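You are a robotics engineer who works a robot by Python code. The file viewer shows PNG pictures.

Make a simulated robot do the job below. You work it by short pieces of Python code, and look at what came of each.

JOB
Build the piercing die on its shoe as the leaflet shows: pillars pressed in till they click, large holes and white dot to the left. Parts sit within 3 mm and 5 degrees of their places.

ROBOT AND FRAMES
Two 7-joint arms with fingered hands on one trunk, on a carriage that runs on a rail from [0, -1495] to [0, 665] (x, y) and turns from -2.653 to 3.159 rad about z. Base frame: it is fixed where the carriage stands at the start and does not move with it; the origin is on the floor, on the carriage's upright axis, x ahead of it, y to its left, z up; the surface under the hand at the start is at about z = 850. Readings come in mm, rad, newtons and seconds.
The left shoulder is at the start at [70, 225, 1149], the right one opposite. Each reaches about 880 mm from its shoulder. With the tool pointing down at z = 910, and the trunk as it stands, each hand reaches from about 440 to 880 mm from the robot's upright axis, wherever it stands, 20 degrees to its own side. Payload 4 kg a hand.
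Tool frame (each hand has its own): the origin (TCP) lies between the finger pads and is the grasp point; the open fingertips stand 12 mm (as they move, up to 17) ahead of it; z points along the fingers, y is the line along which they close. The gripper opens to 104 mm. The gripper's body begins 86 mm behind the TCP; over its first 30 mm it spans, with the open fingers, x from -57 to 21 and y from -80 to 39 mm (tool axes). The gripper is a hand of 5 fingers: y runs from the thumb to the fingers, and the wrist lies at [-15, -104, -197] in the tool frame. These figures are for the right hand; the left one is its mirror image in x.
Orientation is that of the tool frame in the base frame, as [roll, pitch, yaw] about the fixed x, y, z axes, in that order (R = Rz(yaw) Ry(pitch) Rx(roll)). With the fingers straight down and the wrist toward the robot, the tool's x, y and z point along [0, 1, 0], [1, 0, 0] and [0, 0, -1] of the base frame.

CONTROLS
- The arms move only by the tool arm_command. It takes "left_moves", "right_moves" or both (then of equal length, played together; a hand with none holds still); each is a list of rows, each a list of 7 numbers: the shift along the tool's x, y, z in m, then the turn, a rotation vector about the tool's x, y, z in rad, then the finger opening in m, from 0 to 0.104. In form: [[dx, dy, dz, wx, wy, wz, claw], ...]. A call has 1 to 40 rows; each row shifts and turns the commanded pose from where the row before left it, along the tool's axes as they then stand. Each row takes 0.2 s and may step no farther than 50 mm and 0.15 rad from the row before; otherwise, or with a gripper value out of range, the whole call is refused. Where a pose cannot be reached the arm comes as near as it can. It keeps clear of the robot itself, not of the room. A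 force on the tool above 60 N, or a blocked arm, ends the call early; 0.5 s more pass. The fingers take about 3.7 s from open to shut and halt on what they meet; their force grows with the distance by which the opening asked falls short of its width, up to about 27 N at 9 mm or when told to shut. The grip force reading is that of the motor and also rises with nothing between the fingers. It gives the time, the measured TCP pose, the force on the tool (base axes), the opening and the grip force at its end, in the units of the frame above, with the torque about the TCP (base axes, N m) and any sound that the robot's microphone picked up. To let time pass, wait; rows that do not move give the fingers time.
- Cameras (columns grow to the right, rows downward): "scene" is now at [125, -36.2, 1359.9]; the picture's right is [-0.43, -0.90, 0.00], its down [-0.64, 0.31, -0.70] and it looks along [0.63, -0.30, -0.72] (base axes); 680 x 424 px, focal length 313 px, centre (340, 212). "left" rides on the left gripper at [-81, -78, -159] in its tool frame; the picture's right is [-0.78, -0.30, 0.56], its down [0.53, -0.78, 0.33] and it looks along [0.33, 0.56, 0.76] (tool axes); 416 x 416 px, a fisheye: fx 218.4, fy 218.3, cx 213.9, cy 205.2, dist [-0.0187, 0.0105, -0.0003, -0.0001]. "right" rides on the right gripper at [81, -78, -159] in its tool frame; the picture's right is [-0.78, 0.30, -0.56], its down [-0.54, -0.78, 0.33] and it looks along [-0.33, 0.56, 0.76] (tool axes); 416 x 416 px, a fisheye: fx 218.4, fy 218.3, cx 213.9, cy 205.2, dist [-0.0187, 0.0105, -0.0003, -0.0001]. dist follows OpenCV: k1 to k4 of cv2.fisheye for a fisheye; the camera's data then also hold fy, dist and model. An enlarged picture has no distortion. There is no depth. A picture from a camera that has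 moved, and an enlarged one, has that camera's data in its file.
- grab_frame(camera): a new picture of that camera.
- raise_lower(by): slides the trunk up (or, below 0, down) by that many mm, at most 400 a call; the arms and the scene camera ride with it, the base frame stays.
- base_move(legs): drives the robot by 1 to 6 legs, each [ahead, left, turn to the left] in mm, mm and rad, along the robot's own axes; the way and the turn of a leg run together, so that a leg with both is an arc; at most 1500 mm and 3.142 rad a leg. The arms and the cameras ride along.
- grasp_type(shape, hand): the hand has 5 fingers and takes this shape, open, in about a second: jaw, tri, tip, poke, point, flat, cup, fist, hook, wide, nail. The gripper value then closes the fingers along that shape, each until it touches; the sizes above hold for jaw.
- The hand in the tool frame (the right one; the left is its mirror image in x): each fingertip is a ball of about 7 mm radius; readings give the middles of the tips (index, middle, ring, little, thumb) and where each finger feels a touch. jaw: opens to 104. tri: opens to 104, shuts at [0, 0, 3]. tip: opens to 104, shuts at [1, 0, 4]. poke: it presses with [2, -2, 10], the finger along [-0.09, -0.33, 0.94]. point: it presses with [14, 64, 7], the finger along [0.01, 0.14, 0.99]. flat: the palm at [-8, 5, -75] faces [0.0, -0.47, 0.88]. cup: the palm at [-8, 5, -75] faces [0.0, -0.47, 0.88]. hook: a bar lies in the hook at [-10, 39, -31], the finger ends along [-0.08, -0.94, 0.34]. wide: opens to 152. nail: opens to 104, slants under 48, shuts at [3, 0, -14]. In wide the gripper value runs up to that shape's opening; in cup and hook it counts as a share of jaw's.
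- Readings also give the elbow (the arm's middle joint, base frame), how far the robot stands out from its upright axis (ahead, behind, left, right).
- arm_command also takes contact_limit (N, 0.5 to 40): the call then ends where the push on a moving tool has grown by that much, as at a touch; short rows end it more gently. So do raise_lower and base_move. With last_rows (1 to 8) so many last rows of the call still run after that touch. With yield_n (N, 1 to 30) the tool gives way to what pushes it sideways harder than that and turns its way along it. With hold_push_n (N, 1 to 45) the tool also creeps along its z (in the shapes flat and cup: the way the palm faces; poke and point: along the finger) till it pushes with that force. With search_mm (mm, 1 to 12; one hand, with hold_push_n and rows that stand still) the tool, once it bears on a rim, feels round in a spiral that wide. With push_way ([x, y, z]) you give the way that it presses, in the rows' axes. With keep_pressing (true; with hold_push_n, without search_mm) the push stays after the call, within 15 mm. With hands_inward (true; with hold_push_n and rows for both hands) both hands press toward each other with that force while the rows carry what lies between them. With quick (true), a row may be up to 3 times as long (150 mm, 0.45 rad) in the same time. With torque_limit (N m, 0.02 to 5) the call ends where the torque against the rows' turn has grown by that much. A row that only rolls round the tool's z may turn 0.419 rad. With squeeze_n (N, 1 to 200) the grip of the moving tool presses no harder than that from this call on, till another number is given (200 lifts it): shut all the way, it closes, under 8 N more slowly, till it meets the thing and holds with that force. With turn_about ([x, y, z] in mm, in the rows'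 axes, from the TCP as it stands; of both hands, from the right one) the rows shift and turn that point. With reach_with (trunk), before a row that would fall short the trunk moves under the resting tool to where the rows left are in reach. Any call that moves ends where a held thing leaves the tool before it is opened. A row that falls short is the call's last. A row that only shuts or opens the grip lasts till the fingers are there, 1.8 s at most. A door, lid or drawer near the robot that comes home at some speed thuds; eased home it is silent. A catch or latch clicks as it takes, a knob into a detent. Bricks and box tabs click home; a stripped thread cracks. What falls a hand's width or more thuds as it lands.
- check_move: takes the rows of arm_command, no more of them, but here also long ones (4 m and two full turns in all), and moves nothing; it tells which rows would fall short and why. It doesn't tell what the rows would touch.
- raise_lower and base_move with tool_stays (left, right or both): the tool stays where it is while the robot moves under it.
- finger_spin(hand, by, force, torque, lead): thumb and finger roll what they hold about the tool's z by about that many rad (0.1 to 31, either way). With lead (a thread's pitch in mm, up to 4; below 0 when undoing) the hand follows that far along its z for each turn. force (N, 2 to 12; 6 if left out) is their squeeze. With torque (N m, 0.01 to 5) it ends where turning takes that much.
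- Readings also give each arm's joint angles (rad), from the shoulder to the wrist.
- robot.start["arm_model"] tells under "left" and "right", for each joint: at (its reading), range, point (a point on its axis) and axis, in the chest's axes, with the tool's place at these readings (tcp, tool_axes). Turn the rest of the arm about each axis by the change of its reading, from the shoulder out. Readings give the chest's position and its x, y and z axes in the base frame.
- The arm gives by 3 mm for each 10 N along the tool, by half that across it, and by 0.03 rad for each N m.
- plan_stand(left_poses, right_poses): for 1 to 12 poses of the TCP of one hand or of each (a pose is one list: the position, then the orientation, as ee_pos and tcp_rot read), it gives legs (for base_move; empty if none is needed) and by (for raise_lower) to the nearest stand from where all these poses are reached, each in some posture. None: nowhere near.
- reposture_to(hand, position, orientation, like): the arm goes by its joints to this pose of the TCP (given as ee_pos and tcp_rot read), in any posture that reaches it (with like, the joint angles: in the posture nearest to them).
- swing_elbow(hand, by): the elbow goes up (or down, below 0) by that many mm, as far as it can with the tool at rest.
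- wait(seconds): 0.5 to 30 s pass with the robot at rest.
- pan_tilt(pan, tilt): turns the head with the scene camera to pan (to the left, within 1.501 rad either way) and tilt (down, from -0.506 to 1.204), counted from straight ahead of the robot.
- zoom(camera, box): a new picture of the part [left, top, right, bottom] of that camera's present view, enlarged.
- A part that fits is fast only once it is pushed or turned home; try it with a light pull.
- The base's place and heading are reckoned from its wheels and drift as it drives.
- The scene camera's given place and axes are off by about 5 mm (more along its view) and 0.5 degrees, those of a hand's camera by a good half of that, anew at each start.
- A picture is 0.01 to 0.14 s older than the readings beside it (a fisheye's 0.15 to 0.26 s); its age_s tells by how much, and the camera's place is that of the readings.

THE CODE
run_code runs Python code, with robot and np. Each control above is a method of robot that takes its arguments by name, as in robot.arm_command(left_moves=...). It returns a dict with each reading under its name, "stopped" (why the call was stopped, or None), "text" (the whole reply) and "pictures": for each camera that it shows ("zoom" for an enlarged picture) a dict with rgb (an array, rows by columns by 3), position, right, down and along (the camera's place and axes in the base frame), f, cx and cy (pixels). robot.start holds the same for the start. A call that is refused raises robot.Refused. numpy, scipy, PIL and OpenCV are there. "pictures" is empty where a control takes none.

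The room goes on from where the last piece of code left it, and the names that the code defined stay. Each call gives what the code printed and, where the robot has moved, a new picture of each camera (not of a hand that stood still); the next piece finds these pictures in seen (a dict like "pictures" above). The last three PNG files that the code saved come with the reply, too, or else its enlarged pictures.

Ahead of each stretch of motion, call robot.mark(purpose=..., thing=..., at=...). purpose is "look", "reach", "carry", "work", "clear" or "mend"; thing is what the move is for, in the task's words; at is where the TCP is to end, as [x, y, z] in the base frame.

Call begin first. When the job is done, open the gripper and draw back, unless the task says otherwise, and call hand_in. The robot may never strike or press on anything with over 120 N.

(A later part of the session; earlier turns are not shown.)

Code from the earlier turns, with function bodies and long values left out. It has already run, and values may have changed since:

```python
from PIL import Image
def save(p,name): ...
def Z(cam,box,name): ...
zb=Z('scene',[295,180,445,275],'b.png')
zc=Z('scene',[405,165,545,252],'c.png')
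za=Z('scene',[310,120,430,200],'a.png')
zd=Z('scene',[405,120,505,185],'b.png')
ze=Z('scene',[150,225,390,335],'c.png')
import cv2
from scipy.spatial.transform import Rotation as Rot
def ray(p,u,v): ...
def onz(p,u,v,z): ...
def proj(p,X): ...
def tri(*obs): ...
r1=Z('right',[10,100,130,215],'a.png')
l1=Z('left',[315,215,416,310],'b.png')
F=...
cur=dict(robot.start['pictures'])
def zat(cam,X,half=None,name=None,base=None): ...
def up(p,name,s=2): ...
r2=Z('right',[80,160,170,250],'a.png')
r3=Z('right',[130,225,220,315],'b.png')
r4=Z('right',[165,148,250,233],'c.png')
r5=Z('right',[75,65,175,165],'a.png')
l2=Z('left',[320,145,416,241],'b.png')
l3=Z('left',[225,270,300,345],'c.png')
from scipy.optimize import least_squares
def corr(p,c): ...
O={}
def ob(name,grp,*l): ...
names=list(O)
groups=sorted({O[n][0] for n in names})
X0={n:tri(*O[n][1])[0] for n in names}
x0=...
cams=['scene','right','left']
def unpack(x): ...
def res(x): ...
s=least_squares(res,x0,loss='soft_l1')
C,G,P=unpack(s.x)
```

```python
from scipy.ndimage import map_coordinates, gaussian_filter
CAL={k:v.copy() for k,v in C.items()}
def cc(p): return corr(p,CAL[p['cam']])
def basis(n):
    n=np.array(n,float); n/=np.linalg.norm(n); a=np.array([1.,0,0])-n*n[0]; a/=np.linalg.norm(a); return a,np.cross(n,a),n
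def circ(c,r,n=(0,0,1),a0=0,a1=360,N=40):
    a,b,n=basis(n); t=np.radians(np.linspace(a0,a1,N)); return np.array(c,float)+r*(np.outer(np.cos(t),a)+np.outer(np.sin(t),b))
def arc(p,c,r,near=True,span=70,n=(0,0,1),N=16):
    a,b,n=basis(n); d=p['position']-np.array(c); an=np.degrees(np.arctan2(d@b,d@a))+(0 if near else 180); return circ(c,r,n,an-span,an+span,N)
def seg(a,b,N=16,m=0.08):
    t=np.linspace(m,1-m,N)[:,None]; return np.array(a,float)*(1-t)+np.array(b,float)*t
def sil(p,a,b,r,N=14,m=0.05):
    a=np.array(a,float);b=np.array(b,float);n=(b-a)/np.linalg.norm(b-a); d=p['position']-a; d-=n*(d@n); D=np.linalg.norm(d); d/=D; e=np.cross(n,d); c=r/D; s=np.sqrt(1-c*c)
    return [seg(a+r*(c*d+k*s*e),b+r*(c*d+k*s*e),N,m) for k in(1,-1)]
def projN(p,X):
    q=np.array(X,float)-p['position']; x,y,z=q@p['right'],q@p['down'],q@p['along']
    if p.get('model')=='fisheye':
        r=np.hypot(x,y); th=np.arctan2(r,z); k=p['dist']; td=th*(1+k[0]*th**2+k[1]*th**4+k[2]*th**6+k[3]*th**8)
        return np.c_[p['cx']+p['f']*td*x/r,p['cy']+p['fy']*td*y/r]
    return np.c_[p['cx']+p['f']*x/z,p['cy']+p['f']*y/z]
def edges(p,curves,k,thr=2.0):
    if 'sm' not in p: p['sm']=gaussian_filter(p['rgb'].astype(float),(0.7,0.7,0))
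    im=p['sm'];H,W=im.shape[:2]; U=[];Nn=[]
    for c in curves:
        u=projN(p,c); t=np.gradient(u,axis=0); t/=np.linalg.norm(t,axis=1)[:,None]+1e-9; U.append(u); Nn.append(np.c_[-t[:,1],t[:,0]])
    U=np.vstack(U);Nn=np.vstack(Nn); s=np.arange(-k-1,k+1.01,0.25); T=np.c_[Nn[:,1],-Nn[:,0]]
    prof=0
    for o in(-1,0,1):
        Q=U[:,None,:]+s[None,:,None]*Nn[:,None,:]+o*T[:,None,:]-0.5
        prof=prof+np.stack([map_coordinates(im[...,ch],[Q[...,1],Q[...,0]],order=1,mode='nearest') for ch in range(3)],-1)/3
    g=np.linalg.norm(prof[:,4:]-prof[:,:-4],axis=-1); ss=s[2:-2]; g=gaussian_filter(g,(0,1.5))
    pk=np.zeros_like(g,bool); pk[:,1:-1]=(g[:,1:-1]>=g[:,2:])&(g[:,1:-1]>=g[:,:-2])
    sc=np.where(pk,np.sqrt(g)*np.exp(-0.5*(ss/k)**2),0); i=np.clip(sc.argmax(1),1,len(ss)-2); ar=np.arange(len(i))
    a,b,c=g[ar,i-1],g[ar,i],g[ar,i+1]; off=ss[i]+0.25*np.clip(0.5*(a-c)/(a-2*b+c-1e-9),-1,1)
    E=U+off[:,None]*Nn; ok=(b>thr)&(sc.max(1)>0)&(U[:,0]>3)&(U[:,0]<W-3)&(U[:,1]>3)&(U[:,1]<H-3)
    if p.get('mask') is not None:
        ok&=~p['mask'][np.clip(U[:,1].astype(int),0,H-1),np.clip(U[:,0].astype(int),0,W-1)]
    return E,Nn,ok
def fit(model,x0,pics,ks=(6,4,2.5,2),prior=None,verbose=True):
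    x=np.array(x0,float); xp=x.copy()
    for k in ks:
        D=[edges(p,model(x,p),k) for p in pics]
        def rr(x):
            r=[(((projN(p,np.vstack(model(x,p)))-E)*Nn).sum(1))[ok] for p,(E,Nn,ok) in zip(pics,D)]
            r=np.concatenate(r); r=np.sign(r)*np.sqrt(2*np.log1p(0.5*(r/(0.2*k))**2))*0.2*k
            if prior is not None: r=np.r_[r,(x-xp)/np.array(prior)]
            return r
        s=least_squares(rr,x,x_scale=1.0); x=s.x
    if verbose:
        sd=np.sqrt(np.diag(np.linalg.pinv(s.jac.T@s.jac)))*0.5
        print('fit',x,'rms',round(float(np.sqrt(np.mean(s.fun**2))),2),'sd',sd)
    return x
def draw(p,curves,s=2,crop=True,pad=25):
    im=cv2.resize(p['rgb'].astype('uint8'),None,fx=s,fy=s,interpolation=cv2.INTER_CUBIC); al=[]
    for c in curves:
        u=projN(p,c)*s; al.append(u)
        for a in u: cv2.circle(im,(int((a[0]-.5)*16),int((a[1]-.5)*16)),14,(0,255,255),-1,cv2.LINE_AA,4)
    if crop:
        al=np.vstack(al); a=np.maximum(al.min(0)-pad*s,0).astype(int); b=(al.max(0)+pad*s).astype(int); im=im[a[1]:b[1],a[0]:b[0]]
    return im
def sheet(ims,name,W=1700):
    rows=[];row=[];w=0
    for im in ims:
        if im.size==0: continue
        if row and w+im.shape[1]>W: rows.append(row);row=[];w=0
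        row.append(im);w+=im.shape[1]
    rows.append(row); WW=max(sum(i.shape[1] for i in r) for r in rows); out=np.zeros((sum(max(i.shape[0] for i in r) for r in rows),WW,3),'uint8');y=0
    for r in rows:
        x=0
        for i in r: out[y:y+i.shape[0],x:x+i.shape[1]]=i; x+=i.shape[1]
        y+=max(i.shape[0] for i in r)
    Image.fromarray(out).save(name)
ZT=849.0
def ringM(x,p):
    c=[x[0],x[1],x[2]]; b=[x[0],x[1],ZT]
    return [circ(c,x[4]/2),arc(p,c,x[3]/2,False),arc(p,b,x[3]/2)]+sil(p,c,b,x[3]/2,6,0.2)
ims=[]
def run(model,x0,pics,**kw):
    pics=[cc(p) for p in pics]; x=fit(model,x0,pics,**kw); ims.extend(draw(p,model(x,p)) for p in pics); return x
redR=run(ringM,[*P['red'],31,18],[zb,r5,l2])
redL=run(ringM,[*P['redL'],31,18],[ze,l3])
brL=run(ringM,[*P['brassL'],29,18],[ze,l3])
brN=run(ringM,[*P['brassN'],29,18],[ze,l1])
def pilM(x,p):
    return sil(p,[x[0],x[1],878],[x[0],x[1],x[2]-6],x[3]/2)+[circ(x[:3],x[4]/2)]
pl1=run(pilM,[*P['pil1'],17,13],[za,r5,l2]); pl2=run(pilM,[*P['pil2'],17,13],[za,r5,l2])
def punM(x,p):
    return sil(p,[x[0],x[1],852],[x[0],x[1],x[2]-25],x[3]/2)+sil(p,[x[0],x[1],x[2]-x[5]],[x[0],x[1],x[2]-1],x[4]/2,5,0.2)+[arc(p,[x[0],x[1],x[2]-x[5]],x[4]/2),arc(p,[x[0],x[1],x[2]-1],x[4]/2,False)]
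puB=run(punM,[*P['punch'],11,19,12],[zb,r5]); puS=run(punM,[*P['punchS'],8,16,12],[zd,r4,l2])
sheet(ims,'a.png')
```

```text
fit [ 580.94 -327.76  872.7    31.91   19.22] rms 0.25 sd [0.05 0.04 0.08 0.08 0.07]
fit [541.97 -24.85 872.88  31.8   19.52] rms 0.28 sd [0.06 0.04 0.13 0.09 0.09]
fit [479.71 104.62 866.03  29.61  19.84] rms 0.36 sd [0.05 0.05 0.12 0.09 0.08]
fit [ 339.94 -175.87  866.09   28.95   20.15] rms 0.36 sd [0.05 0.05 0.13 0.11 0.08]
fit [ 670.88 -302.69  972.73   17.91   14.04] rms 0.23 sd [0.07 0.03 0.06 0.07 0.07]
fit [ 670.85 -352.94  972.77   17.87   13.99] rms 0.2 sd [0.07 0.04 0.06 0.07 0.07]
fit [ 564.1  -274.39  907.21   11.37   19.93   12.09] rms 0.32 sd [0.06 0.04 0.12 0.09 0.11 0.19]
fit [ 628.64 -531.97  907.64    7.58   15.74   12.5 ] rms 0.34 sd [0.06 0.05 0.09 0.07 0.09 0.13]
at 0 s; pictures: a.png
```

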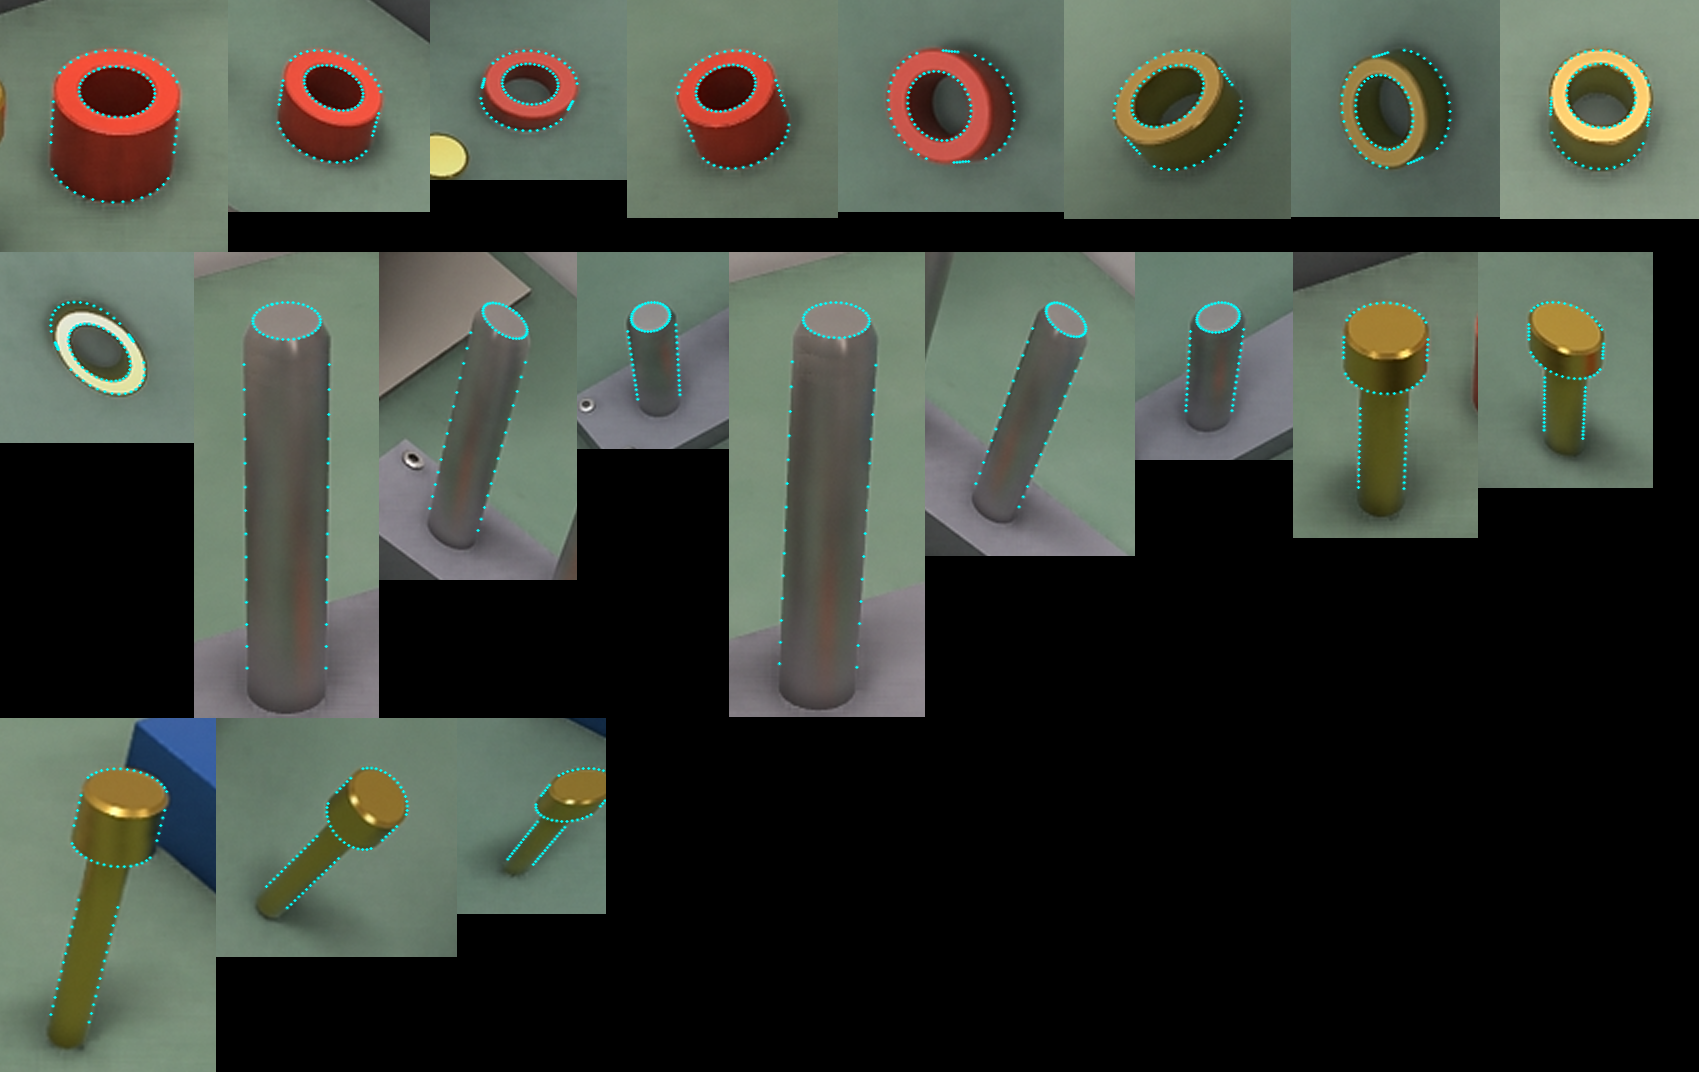

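```python
def Rz(d): return Rot.from_euler('z',d,degrees=True).as_matrix()
def rect(c,R,L,W,N=14):
    k=[np.array(c)+R@[a*L/2,b*W/2,0] for a,b in((1,1),(-1,1),(-1,-1),(1,-1))]
    return [seg(k[i],k[(i+1)%4],N) for i in range(4)]
def plateM(x,p):
    c=x[:3];R=Rz(x[3]); e=R[:,0]
    o=rect(c,R,x[4],x[5])+[circ(c+e*x[6],x[7]/2),circ(c-e*x[6],x[7]/2)]
    if len(x)>8: o+=[circ(c+e*x[8],x[9]/2,N=24),circ(c+e*x[10],x[11]/2,N=24)]
    return o
def init(a,b): 
    d=P[a]-P[b]; return [*(P[a]+P[b])/2,np.degrees(np.arctan2(d[1],d[0]))]
ims=[]
blk=run(plateM,init('kh1','kh4')+[160.6,50,62.4,20,14,13,-14,9],[zc,r2])
gry=run(plateM,init('gh1','gh4')+[160.6,50,62.4,20,14,13,-14,9],[zc,r3])
blu=run(plateM,init('bh1','bh4')+[160.6,55.6,62.4,20],[zd,r4])
zs=zat('scene',[470,-297,873]); zdie=zat('scene',[490,-168,860],name='b.png'); ldie=zat('left',[490,-168,860]); ls=zat('left',[470,-297,873],40); rs=zat('right',[470,-297,873],48)
def shoeM(x,p):
    c=x[:3];R=Rz(x[3]); e=R[:,0]
    return rect(c,R,x[4],x[5])+[circ(c+e*x[6],x[7]/2),circ(c-e*x[6],x[7]/2)]+rect(c+R@[x[10],x[11],0],R,x[8],x[9])
print([onz(cc(zb),u,v,873.3) for u,v in [(316,208),(432,164),(481,225),(361,270),(440,193),(451,188),(460,200),(449,204)]])
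print([onz(cc(zb),u,v,864.1) for u,v in [(43,270),(120,234),(191,321),(113,362),(72,256),(77,262),(95,254),(91,248)]])
sho=run(shoeM,init('hL','hR')+[180,90,62.4,18.4,62,42,0,0],[zs,ls,rs])
sheet(ims,'a.png',2000)
```

```text
fit [ 474.6  -449.34  862.12  -22.8   160.99   50.26   62.35   18.8    14.07   12.64  -14.05    8.62] rms 0.23 sd [0.04 0.03 0.05 0.03 0.08 0.07 0.03 0.05 0.07 0.08 0.06 0.08]
fit [ 410.73 -605.44  858.12  -47.84  161.25   50.29   62.4    18.81   14.09   12.73  -14.1     8.7 ] rms 0.14 sd [0.03 0.05 0.05 0.02 0.09 0.06 0.03 0.04 0.07 0.08 0.07 0.08]
fit [ 609.86 -618.07  869.89   -0.32  160.92   56.     62.46   19.19] rms 0.21 sd [0.07 0.06 0.07 0.03 0.09 0.09 0.04 0.05]
[array([ 489.61, -266.53,  873.3 ]), array([ 490.2 , -328.58,  873.3 ]), array([ 448.55, -328.36,  873.3 ]), array([ 449.4, -266.9,  873.3]), array([ 473.01, -322.16,  873.3 ]), array([ 473.46, -328.38,  873.3 ]), array([ 465.39, -328.07,  873.3 ]), array([ 465.49, -322.23,  873.3 ])]
[array([ 516.9 , -143.75,  864.1 ]), array([ 521.38, -182.89,  864.1 ]), array([ 462.85, -191.19,  864.1 ]), array([ 457.69, -152.58,  864.1 ]), array([ 518.81, -158.38,  864.1 ]), array([ 514.6 , -159.11,  864.1 ]), array([ 515.4 , -168.13,  864.1 ]), array([ 519.43, -167.84,  864.1 ])]
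fit [ 469.92 -297.62  872.76   89.96  180.5    90.17   62.26   14.82   61.72   41.74    0.11    0.2 ] rms 0.31 sd [0.03 0.02 0.04 0.02 0.06 0.07 0.03 0.04 0.07 0.07 0.04 0.04]
at 0 s; pictures: b.png
```

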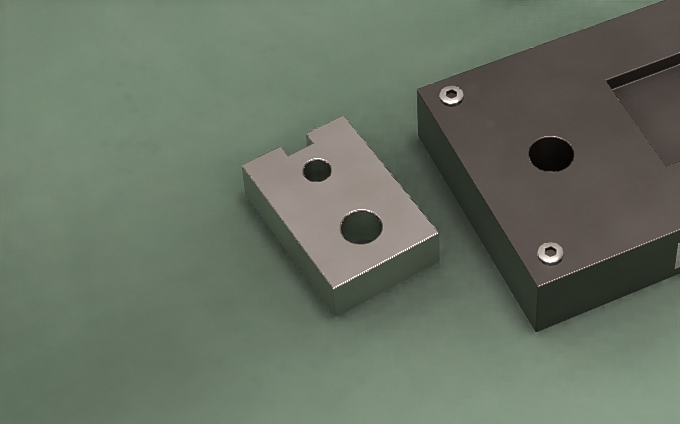

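```python
def dieM(x,p):
    c=x[:3];R=Rz(x[3]); e=R[:,0]
    r=rect(c,R,x[4],x[5])
    return r[1:2]+[r[0],r[2],r[3]]+[circ(c+e*x[6],x[7]/2,N=24),circ(c+e*x[8],x[9]/2,N=24)]
die=run(dieM,init('dieBig','dieSmall')+[60,40,14,13,-14,9],[zdie,ldie,r1])
sheet(ims,'s1.png',2000)
p=Z('scene',[195,72,255,125],'s2.png'); up(p,'s2.png')
```

```text
fit [ 490.13 -167.68  863.41 -172.02   59.68   39.38   14.02   13.61  -14.14    9.49] rms 0.32 sd [0.05 0.02 0.05 0.08 0.08 0.06 0.06 0.07 0.06 0.07]
at 0 s; pictures: s2.png
```

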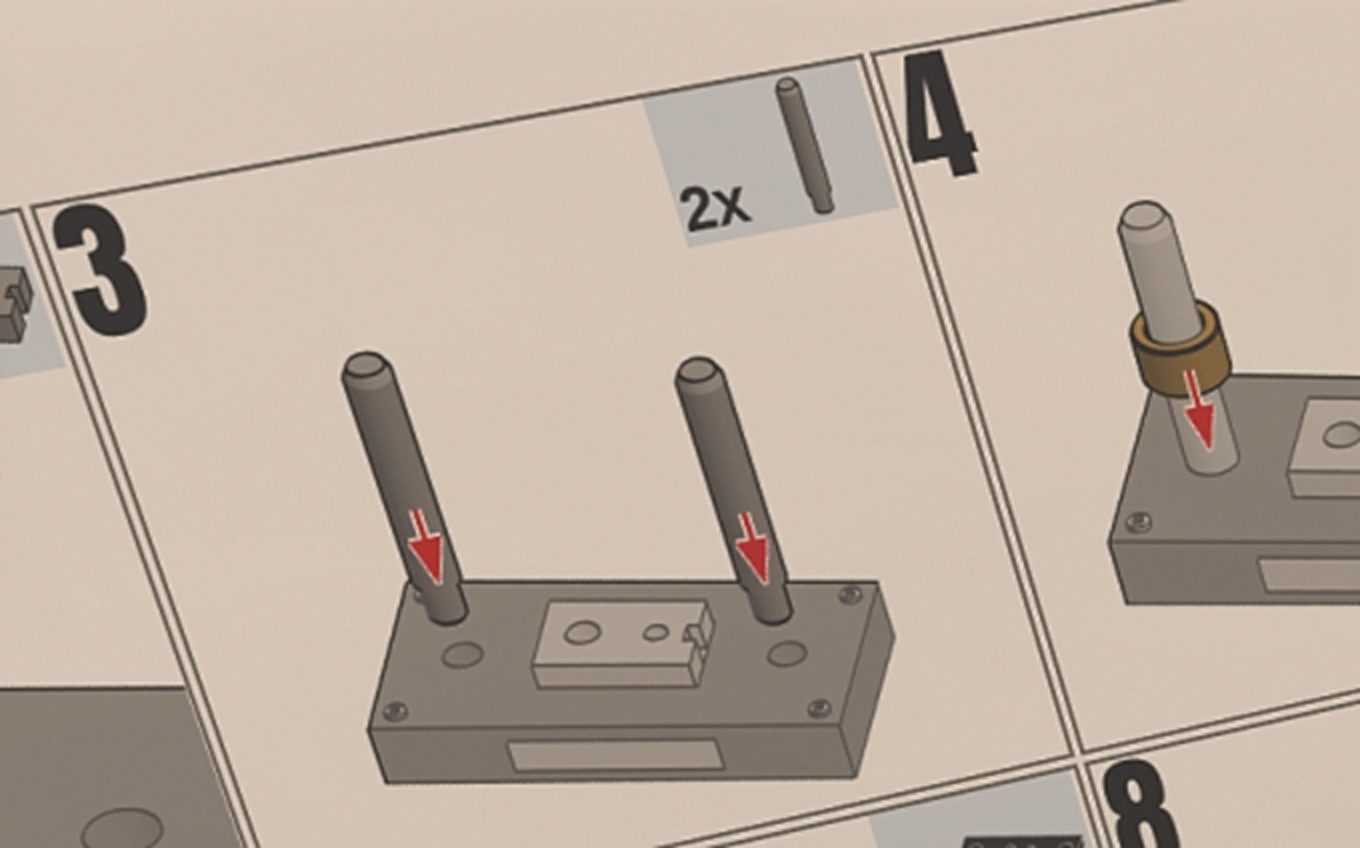

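View /workdir/runs/start0/s1.png

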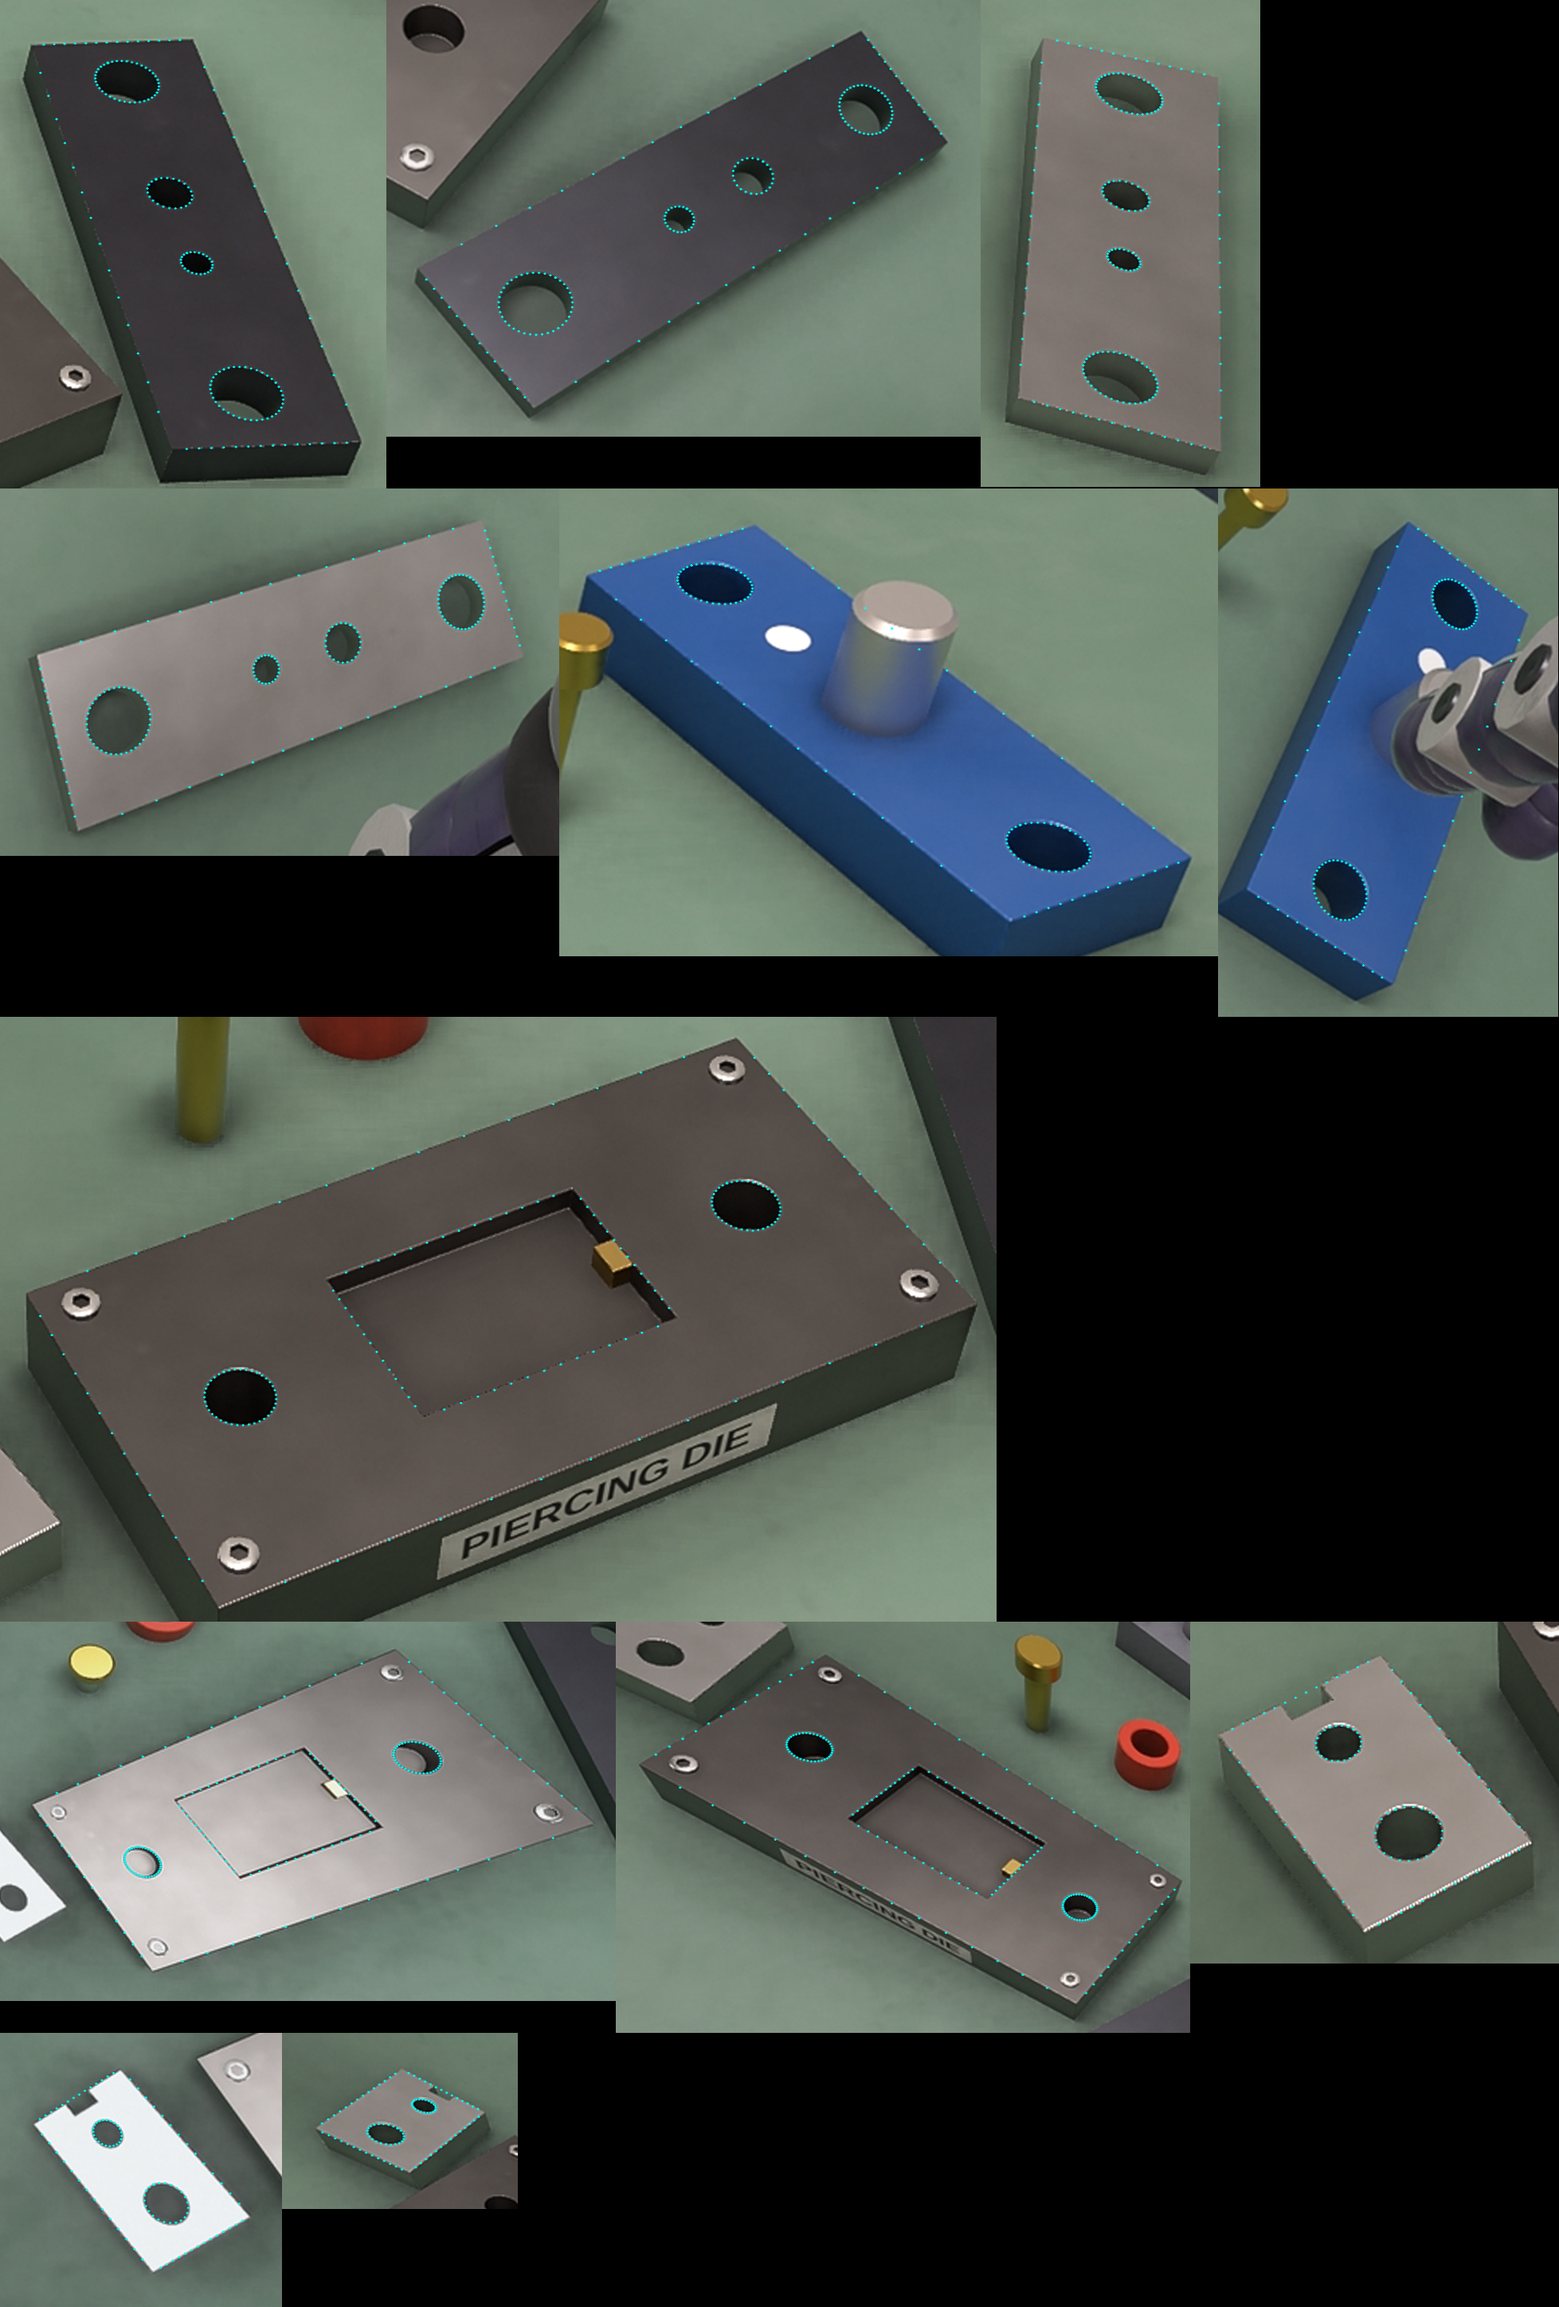

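```python
AM=robot.start['arm_model']
def FK(h,q,chest=(0,0,1149.3),all=False):
    m=AM[h]; R=np.eye(3); t=np.zeros(3); pts=[];axs=[]
    for i in range(7):
        a=np.array(m['axis'][i]);a=a/np.linalg.norm(a); p=np.array(m['point'][i])
        pts.append(R@p+t+chest);axs.append(R@a)
        Ri=Rot.from_rotvec(a*(q[i]-m['at'][i])).as_matrix()
        t=R@(p-Ri@p)+t; R=R@Ri
    pos=R@np.array(m['tcp'])+t+chest; Rt=R@np.array(m['tool_axes']).T
    return (pos,Rt,np.array(pts),np.array(axs)) if all else (pos,Rt)
R0=np.array([[0,1,0],[1,0,0],[0,0,-1.]])
def RT(psi): return Rz(psi)@R0
def IK(h,pos,R,q0,chest=(0,0,1149.3),it=60,center=0.1):
    q=np.array(q0,float); rg=np.array(AM[h]['range']); mid=rg.mean(1); hw=(rg[:,1]-rg[:,0])/2
    for k in range(it):
        p,Rt,pts,axs=FK(h,q,chest,True)
        e=np.r_[(pos-p)/300,Rot.from_matrix(R@Rt.T).as_rotvec()]
        J=np.vstack([np.cross(axs,p-pts).T/300,axs.T])
        Jp=J.T@np.linalg.inv(J@J.T+1e-4*np.eye(6))
        dq=Jp@e+(np.eye(7)-Jp@J)@(-((q-mid)/hw)**5)*(center if k<it-6 else 0)
        dq*=min(1,0.4/np.abs(dq).max()) if np.abs(dq).max()>0 else 1
        q=np.clip(q+dq,rg[:,0]+.02,rg[:,1]-.02)
    p,Rt=FK(h,q,chest); return q,np.linalg.norm(pos-p),np.linalg.norm(Rot.from_matrix(R@Rt.T).as_rotvec())
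S=robot.start
def pose(h,r=None):
    r=r or S; return np.array(r[h+'_ee_pos'],float),Rot.from_euler('xyz',r[h+'_tcp_rot']).as_matrix()
def row(p0,Ra,p1,Rb,g): return [*map(float,Ra.T@(np.array(p1)-p0)/1000),*map(float,Rot.from_matrix(Ra.T@Rb).as_rotvec()),float(g/1000)]
def chk(h,wps):
    p,R=pose(h); rows=[]
    for w in wps:
        p1=np.array(w[:3],float);R1=RT(w[3]); rows.append(row(p,R,p1,R1,60)); p,R=p1,R1
    try: return robot.check_move(**{h+'_moves':rows})['text']
    except robot.Refused as e: return 'REF '+str(e)
print(chk('right',[(490,-168,960,98),(490,-168,868,98),(490,-168,930,98),(470,-297,930,0),(470,-297,885,0)]))
print(chk('left',[(490,-168,960,8),(490,-168,868,8),(490,-168,930,8),(470,-297,930,-90),(470,-297,885,-90)]))
print(chk('right',[(490,-168,960,8),(490,-168,868,8),(490,-168,930,8),(470,-297,930,-90),(470,-297,885,-90)]))
print(chk('right',[(411,-605,960,-138),(411,-605,865,-138),(411,-605,1000,-138),(470,-297,1000,0),(470,-297,905,0)]))
print(chk('right',[(411,-605,960,42),(411,-605,865,42),(411,-605,1000,42),(470,-297,1000,180),(470,-297,905,180)]))
print(chk('right',[(475,-449,960,-113),(475,-449,865,-113),(475,-449,1000,-113),(470,-297,1000,0),(470,-297,905,0)]))
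print(chk('right',[(610,-618,960,-90),(610,-618,870,-90),(610,-618,1000,-90),(470,-297,1000,0),(470,-297,905,0)]))
```

```text
every row is in reach
right fingertips at the last pose, as now bent (base frame): [[528.0, -290.0, 882.0], [529.0, -307.0, 881.0], [529.0, -324.0, 885.0], [527.0, -339.0, 904.0], [411.0, -296.0, 883.0]]
every row is in reach
left fingertips at the last pose, as now bent (base frame): [[465.0, -353.0, 881.0], [482.0, -354.0, 880.0], [499.0, -355.0, 884.0], [514.0, -352.0, 903.0], [471.0, -236.0, 883.0]]
right hand would fall short: row 1, 2, 3, 4, 5 (row 1: joint 2, 7 at its end (1 is at the shoulder); short by 273.0 mm and 0.087 rad; another posture of the arm reaches the last pose; with reach_with the robot looks for a place from which the rows are in reach)
right fingertips at the last pose, as now bent (base frame): [[476.0, -354.0, 882.0], [459.0, -355.0, 881.0], [442.0, -355.0, 885.0], [427.0, -353.0, 904.0], [470.0, -237.0, 883.0]]
right hand would fall short: row 1, 2, 3, 4, 5 (row 1: joint 2, 7 at its end (1 is at the shoulder); short by 148.0 mm and 2.147 rad; another posture of the arm reaches the last pose; with reach_with the robot looks for a place from which the rows are in reach)
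right fingertips at the last pose, as now bent (base frame): [[528.0, -290.0, 902.0], [529.0, -307.0, 901.0], [529.0, -324.0, 905.0], [527.0, -339.0, 924.0], [411.0, -296.0, 903.0]]
every row is in reach
right fingertips at the last pose, as now bent (base frame): [[412.0, -302.0, 902.0], [411.0, -285.0, 901.0], [411.0, -268.0, 905.0], [413.0, -253.0, 924.0], [529.0, -296.0, 903.0]]
right hand would fall short: row 1, 2, 3, 4, 5 (row 1: joint 2, 7 at its end (1 is at the shoulder); short by 177.0 mm and 1.763 rad; another posture of the arm reaches the last pose; with reach_with the robot looks for a place from which the rows are in reach)
right fingertips at the last pose, as now bent (base frame): [[528.0, -290.0, 902.0], [529.0, -307.0, 901.0], [529.0, -324.0, 905.0], [527.0, -339.0, 924.0], [411.0, -296.0, 903.0]]
right hand would fall short: row 1, 2, 3, 4, 5 (row 1: joint 2, 7 at its end (1 is at the shoulder); short by 235.0 mm and 1.257 rad; another posture of the arm reaches the last pose; with reach_with the robot looks for a place from which the rows are in reach)
right fingertips at the last pose, as now bent (base frame): [[528.0, -290.0, 902.0], [529.0, -307.0, 901.0], [529.0, -324.0, 905.0], [527.0, -339.0, 924.0], [411.0, -296.0, 903.0]]
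at 0 s; pictures: scene
```

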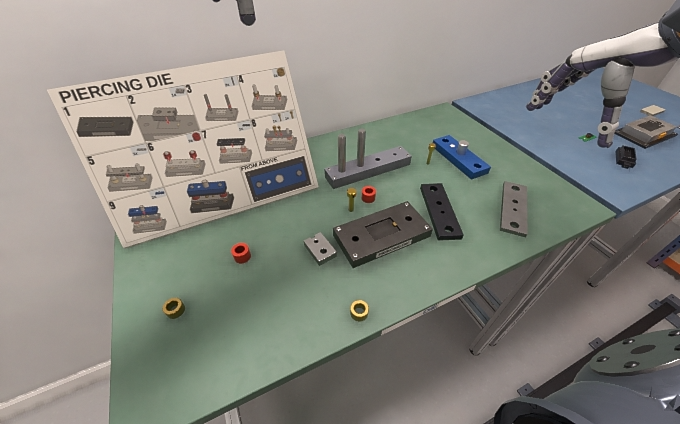

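```python
def vis_bottom(p,c,R,L,W,T,N=14):
    out=[]; nrm=[R[:,1],-R[:,0],-R[:,1],R[:,0]]
    for s,n in zip(rect(np.array(c)-R[:,2]*T,R,L,W,N),nrm):
        d=p['position']-s.mean(0); 
        if d@n/np.linalg.norm(d)>0.2: out.append(s)
    return out
ims=[]
zg=zat('scene',gry[:3]); zk=zat('scene',blk[:3]); zbl=zat('scene',blu[:3])
for nm,x,T,pics in [('grey',gry,9,[zg,r3]),('black',blk,13,[zk,r2]),('blue',blu,21,[zbl,r4]),('shoe',sho,24,[zs,rs]),('die',die,15,[zdie,r1])]:
    t=run(lambda y,p:vis_bottom(p,x[:3],Rz(x[3]),x[4],x[5],y[0]),[T],pics,ks=(3,2,2)); print(nm,t,x[2]-t)
t=run(lambda y,p:[rect(sho[:3]-[0,0,y[0]],Rz(90),61.7,41.7)[2]],[4],[zs,rs],ks=(3,2)); print('pocket',t)
sheet(ims,'s1.png',2000)
q=np.array(S['right_joint angles']);pp,psi=pose('right')[0],0
plan=[(490,-168,868,98),(470,-297,885,0),(671,-303,950,60),(470,-235,950,60),(671,-353,950,60),(470,-360,950,60),(480,105,868,80),(470,-235,1000,80),(470,-235,895,80),(340,-176,868,90),(470,-360,1000,90),(411,-605,862,42),(470,-297,1000,180),(470,-297,905,180),(542,-25,870,90),(581,-328,870,20),(475,-449,862,67),(470,-297,1000,180),(564,-274,905,90),(470,-283,1000,90),(629,-532,905,60),(610,-618,870,90),(470,-297,1000,180)]
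for w in plan:
    for t in np.linspace(0,1,12)[1:]:
        q,e1,e2=IK('right',pp*(1-t)+t*np.array(w[:3]),RT(psi*(1-t)+t*w[3]),q,it=20)
    pp,psi=np.array(w[:3],float),w[3]; pts=FK('right',q,all=True)[2]
    print(w,q,round(e1,1),round(e2,3),'elbow',pts[3].round(),'wrist',pts[5].round())
```

```text
fit [9.83] rms 0.11 sd [0.06]
grey [9.83] [848.29]
fit [13.81] rms 0.2 sd [0.06]
black [13.81] [848.3]
fit [21.33] rms 0.16 sd [0.05]
blue [21.33] [848.56]
fit [24.79] rms 0.24 sd [0.08]
shoe [24.79] [847.96]
fit [15.53] rms 0.45 sd [0.09]
die [15.53] [847.88]
fit [5.81] rms 0.08 sd [0.07]
pocket [5.81]
(490, -168, 868, 98) [-1.09  2.47  0.59  1.73 -0.34  0.7   1.53] 0.0 0.0 elbow [ 320. -427. 1261.] wrist [ 519. -269. 1065.]
(470, -297, 885, 0) [-0.7   2.15  0.25  2.27  0.71 -0.7   1.61] 0.0 0.0 elbow [ 208. -506. 1283.] wrist [ 366. -312. 1082.]
(671, -303, 950, 60) [-1.13  2.43  0.79  1.08  2.71 -0.92 -1.17] 41.2 0.065 elbow [ 317. -436. 1250.] wrist [ 629. -401. 1184.]
(470, -235, 950, 60) [-0.75  2.06  0.56  2.05  2.11 -0.6  -0.52] 0.0 0.0 elbow [ 197. -521. 1260.] wrist [ 431. -333. 1147.]
(671, -353, 950, 60) [-1.13  2.4   0.75  0.96  2.78 -1.01 -1.29] 50.8 0.081 elbow [ 312. -444. 1247.] wrist [ 628. -451. 1193.]
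(470, -360, 950, 60) [-0.59  1.79  0.45  1.85  2.2  -0.9  -0.89] 0.0 0.0 elbow [ 131. -555. 1208.] wrist [ 431. -458. 1147.]
(480, 105, 868, 80) [-1.13  2.55  1.02  1.82  1.67 -0.38  0.09] 195.3 0.382 elbow [ 338. -402. 1263.] wrist [ 499. -147. 1156.]
(470, -235, 1000, 80) [-0.82  2.06  0.78  1.9   2.38 -0.93 -0.96] 0.0 0.0 elbow [ 206. -518. 1257.] wrist [ 467. -341. 1197.]
(470, -235, 895, 80) [-1.    2.11  0.65  1.9   2.39 -0.68 -1.13] 0.0 0.0 elbow [ 235. -510. 1236.] wrist [ 467. -341. 1092.]
(340, -176, 868, 90) [-0.91  2.12  0.46  2.31  2.09 -0.44 -0.93] 0.0 0.0 elbow [ 227. -510. 1249.] wrist [ 355. -280. 1065.]
(470, -360, 1000, 90) [-0.75  1.95  0.65  1.63  2.49 -1.28 -1.43] 0.0 0.0 elbow [ 175. -536. 1239.] wrist [ 485. -465. 1197.]
(411, -605, 862, 42) [-0.27  1.2   0.49  1.33  1.76 -1.39 -1.15] 0.0 0.0 elbow [  56. -546. 1035.] wrist [ 343. -686. 1059.]
(470, -297, 1000, 180) [ 1.88  0.81 -1.89  1.5   2.2  -1.99 -2.42] 2.9 0.013 elbow [ 308. -459. 1218.] wrist [ 575. -282. 1197.]
(470, -297, 905, 180) [ 1.63  0.82 -1.81  1.5   2.03 -1.89 -2.45] 0.0 0.0 elbow [ 315. -461. 1160.] wrist [ 575. -282. 1102.]
(542, -25, 870, 90) [ 1.23  0.53 -1.31  1.53  1.67 -1.12 -0.69] 0.0 0.0 elbow [ 357. -380. 1052.] wrist [ 557. -129. 1067.]
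(581, -328, 870, 20) [ 1.    1.15 -1.09  1.76  1.2  -0.93  0.25] 0.0 0.0 elbow [ 205. -528. 1074.] wrist [ 488. -378. 1067.]
(475, -449, 862, 67) [ 0.68  1.38 -0.8   1.51  2.04 -1.2  -1.24] 0.0 0.0 elbow [ 130. -556. 1098.] wrist [ 448. -551. 1059.]
(470, -297, 1000, 180) [ 1.88  0.81 -1.89  1.5   2.2  -1.99 -2.42] 2.8 0.013 elbow [ 308. -459. 1218.] wrist [ 575. -282. 1197.]
(564, -274, 905, 90) [ 1.28  0.94 -1.27  1.38  1.99 -1.36 -1.21] 0.0 0.0 elbow [ 278. -489. 1094.] wrist [ 579. -378. 1102.]
(470, -283, 1000, 90) [ 1.27  1.18 -1.05  1.77  2.05 -1.47 -0.97] 0.0 0.0 elbow [ 211. -533. 1116.] wrist [ 485. -387. 1197.]
(629, -532, 905, 60) [ 1.41  0.74 -0.98  0.2   1.73 -1.58 -1.62] 0.0 0.0 elbow [ 330. -443. 1119.] wrist [ 590. -630. 1102.]
(610, -618, 870, 90) [ 1.47  0.75 -0.46  0.05  0.89 -1.89 -2.3 ] 83.0 0.165 elbow [ 326. -450. 1142.] wrist [ 559. -669. 1117.]
(470, -297, 1000, 180) [ 2.95 -0.38 -0.59  0.05  1.5  -1.73 -2.98] 829.9 1.814 elbow [ 114.  -88. 1458.] wrist [ 173.   30. 1750.]
at 0 s; pictures: s1.png
```

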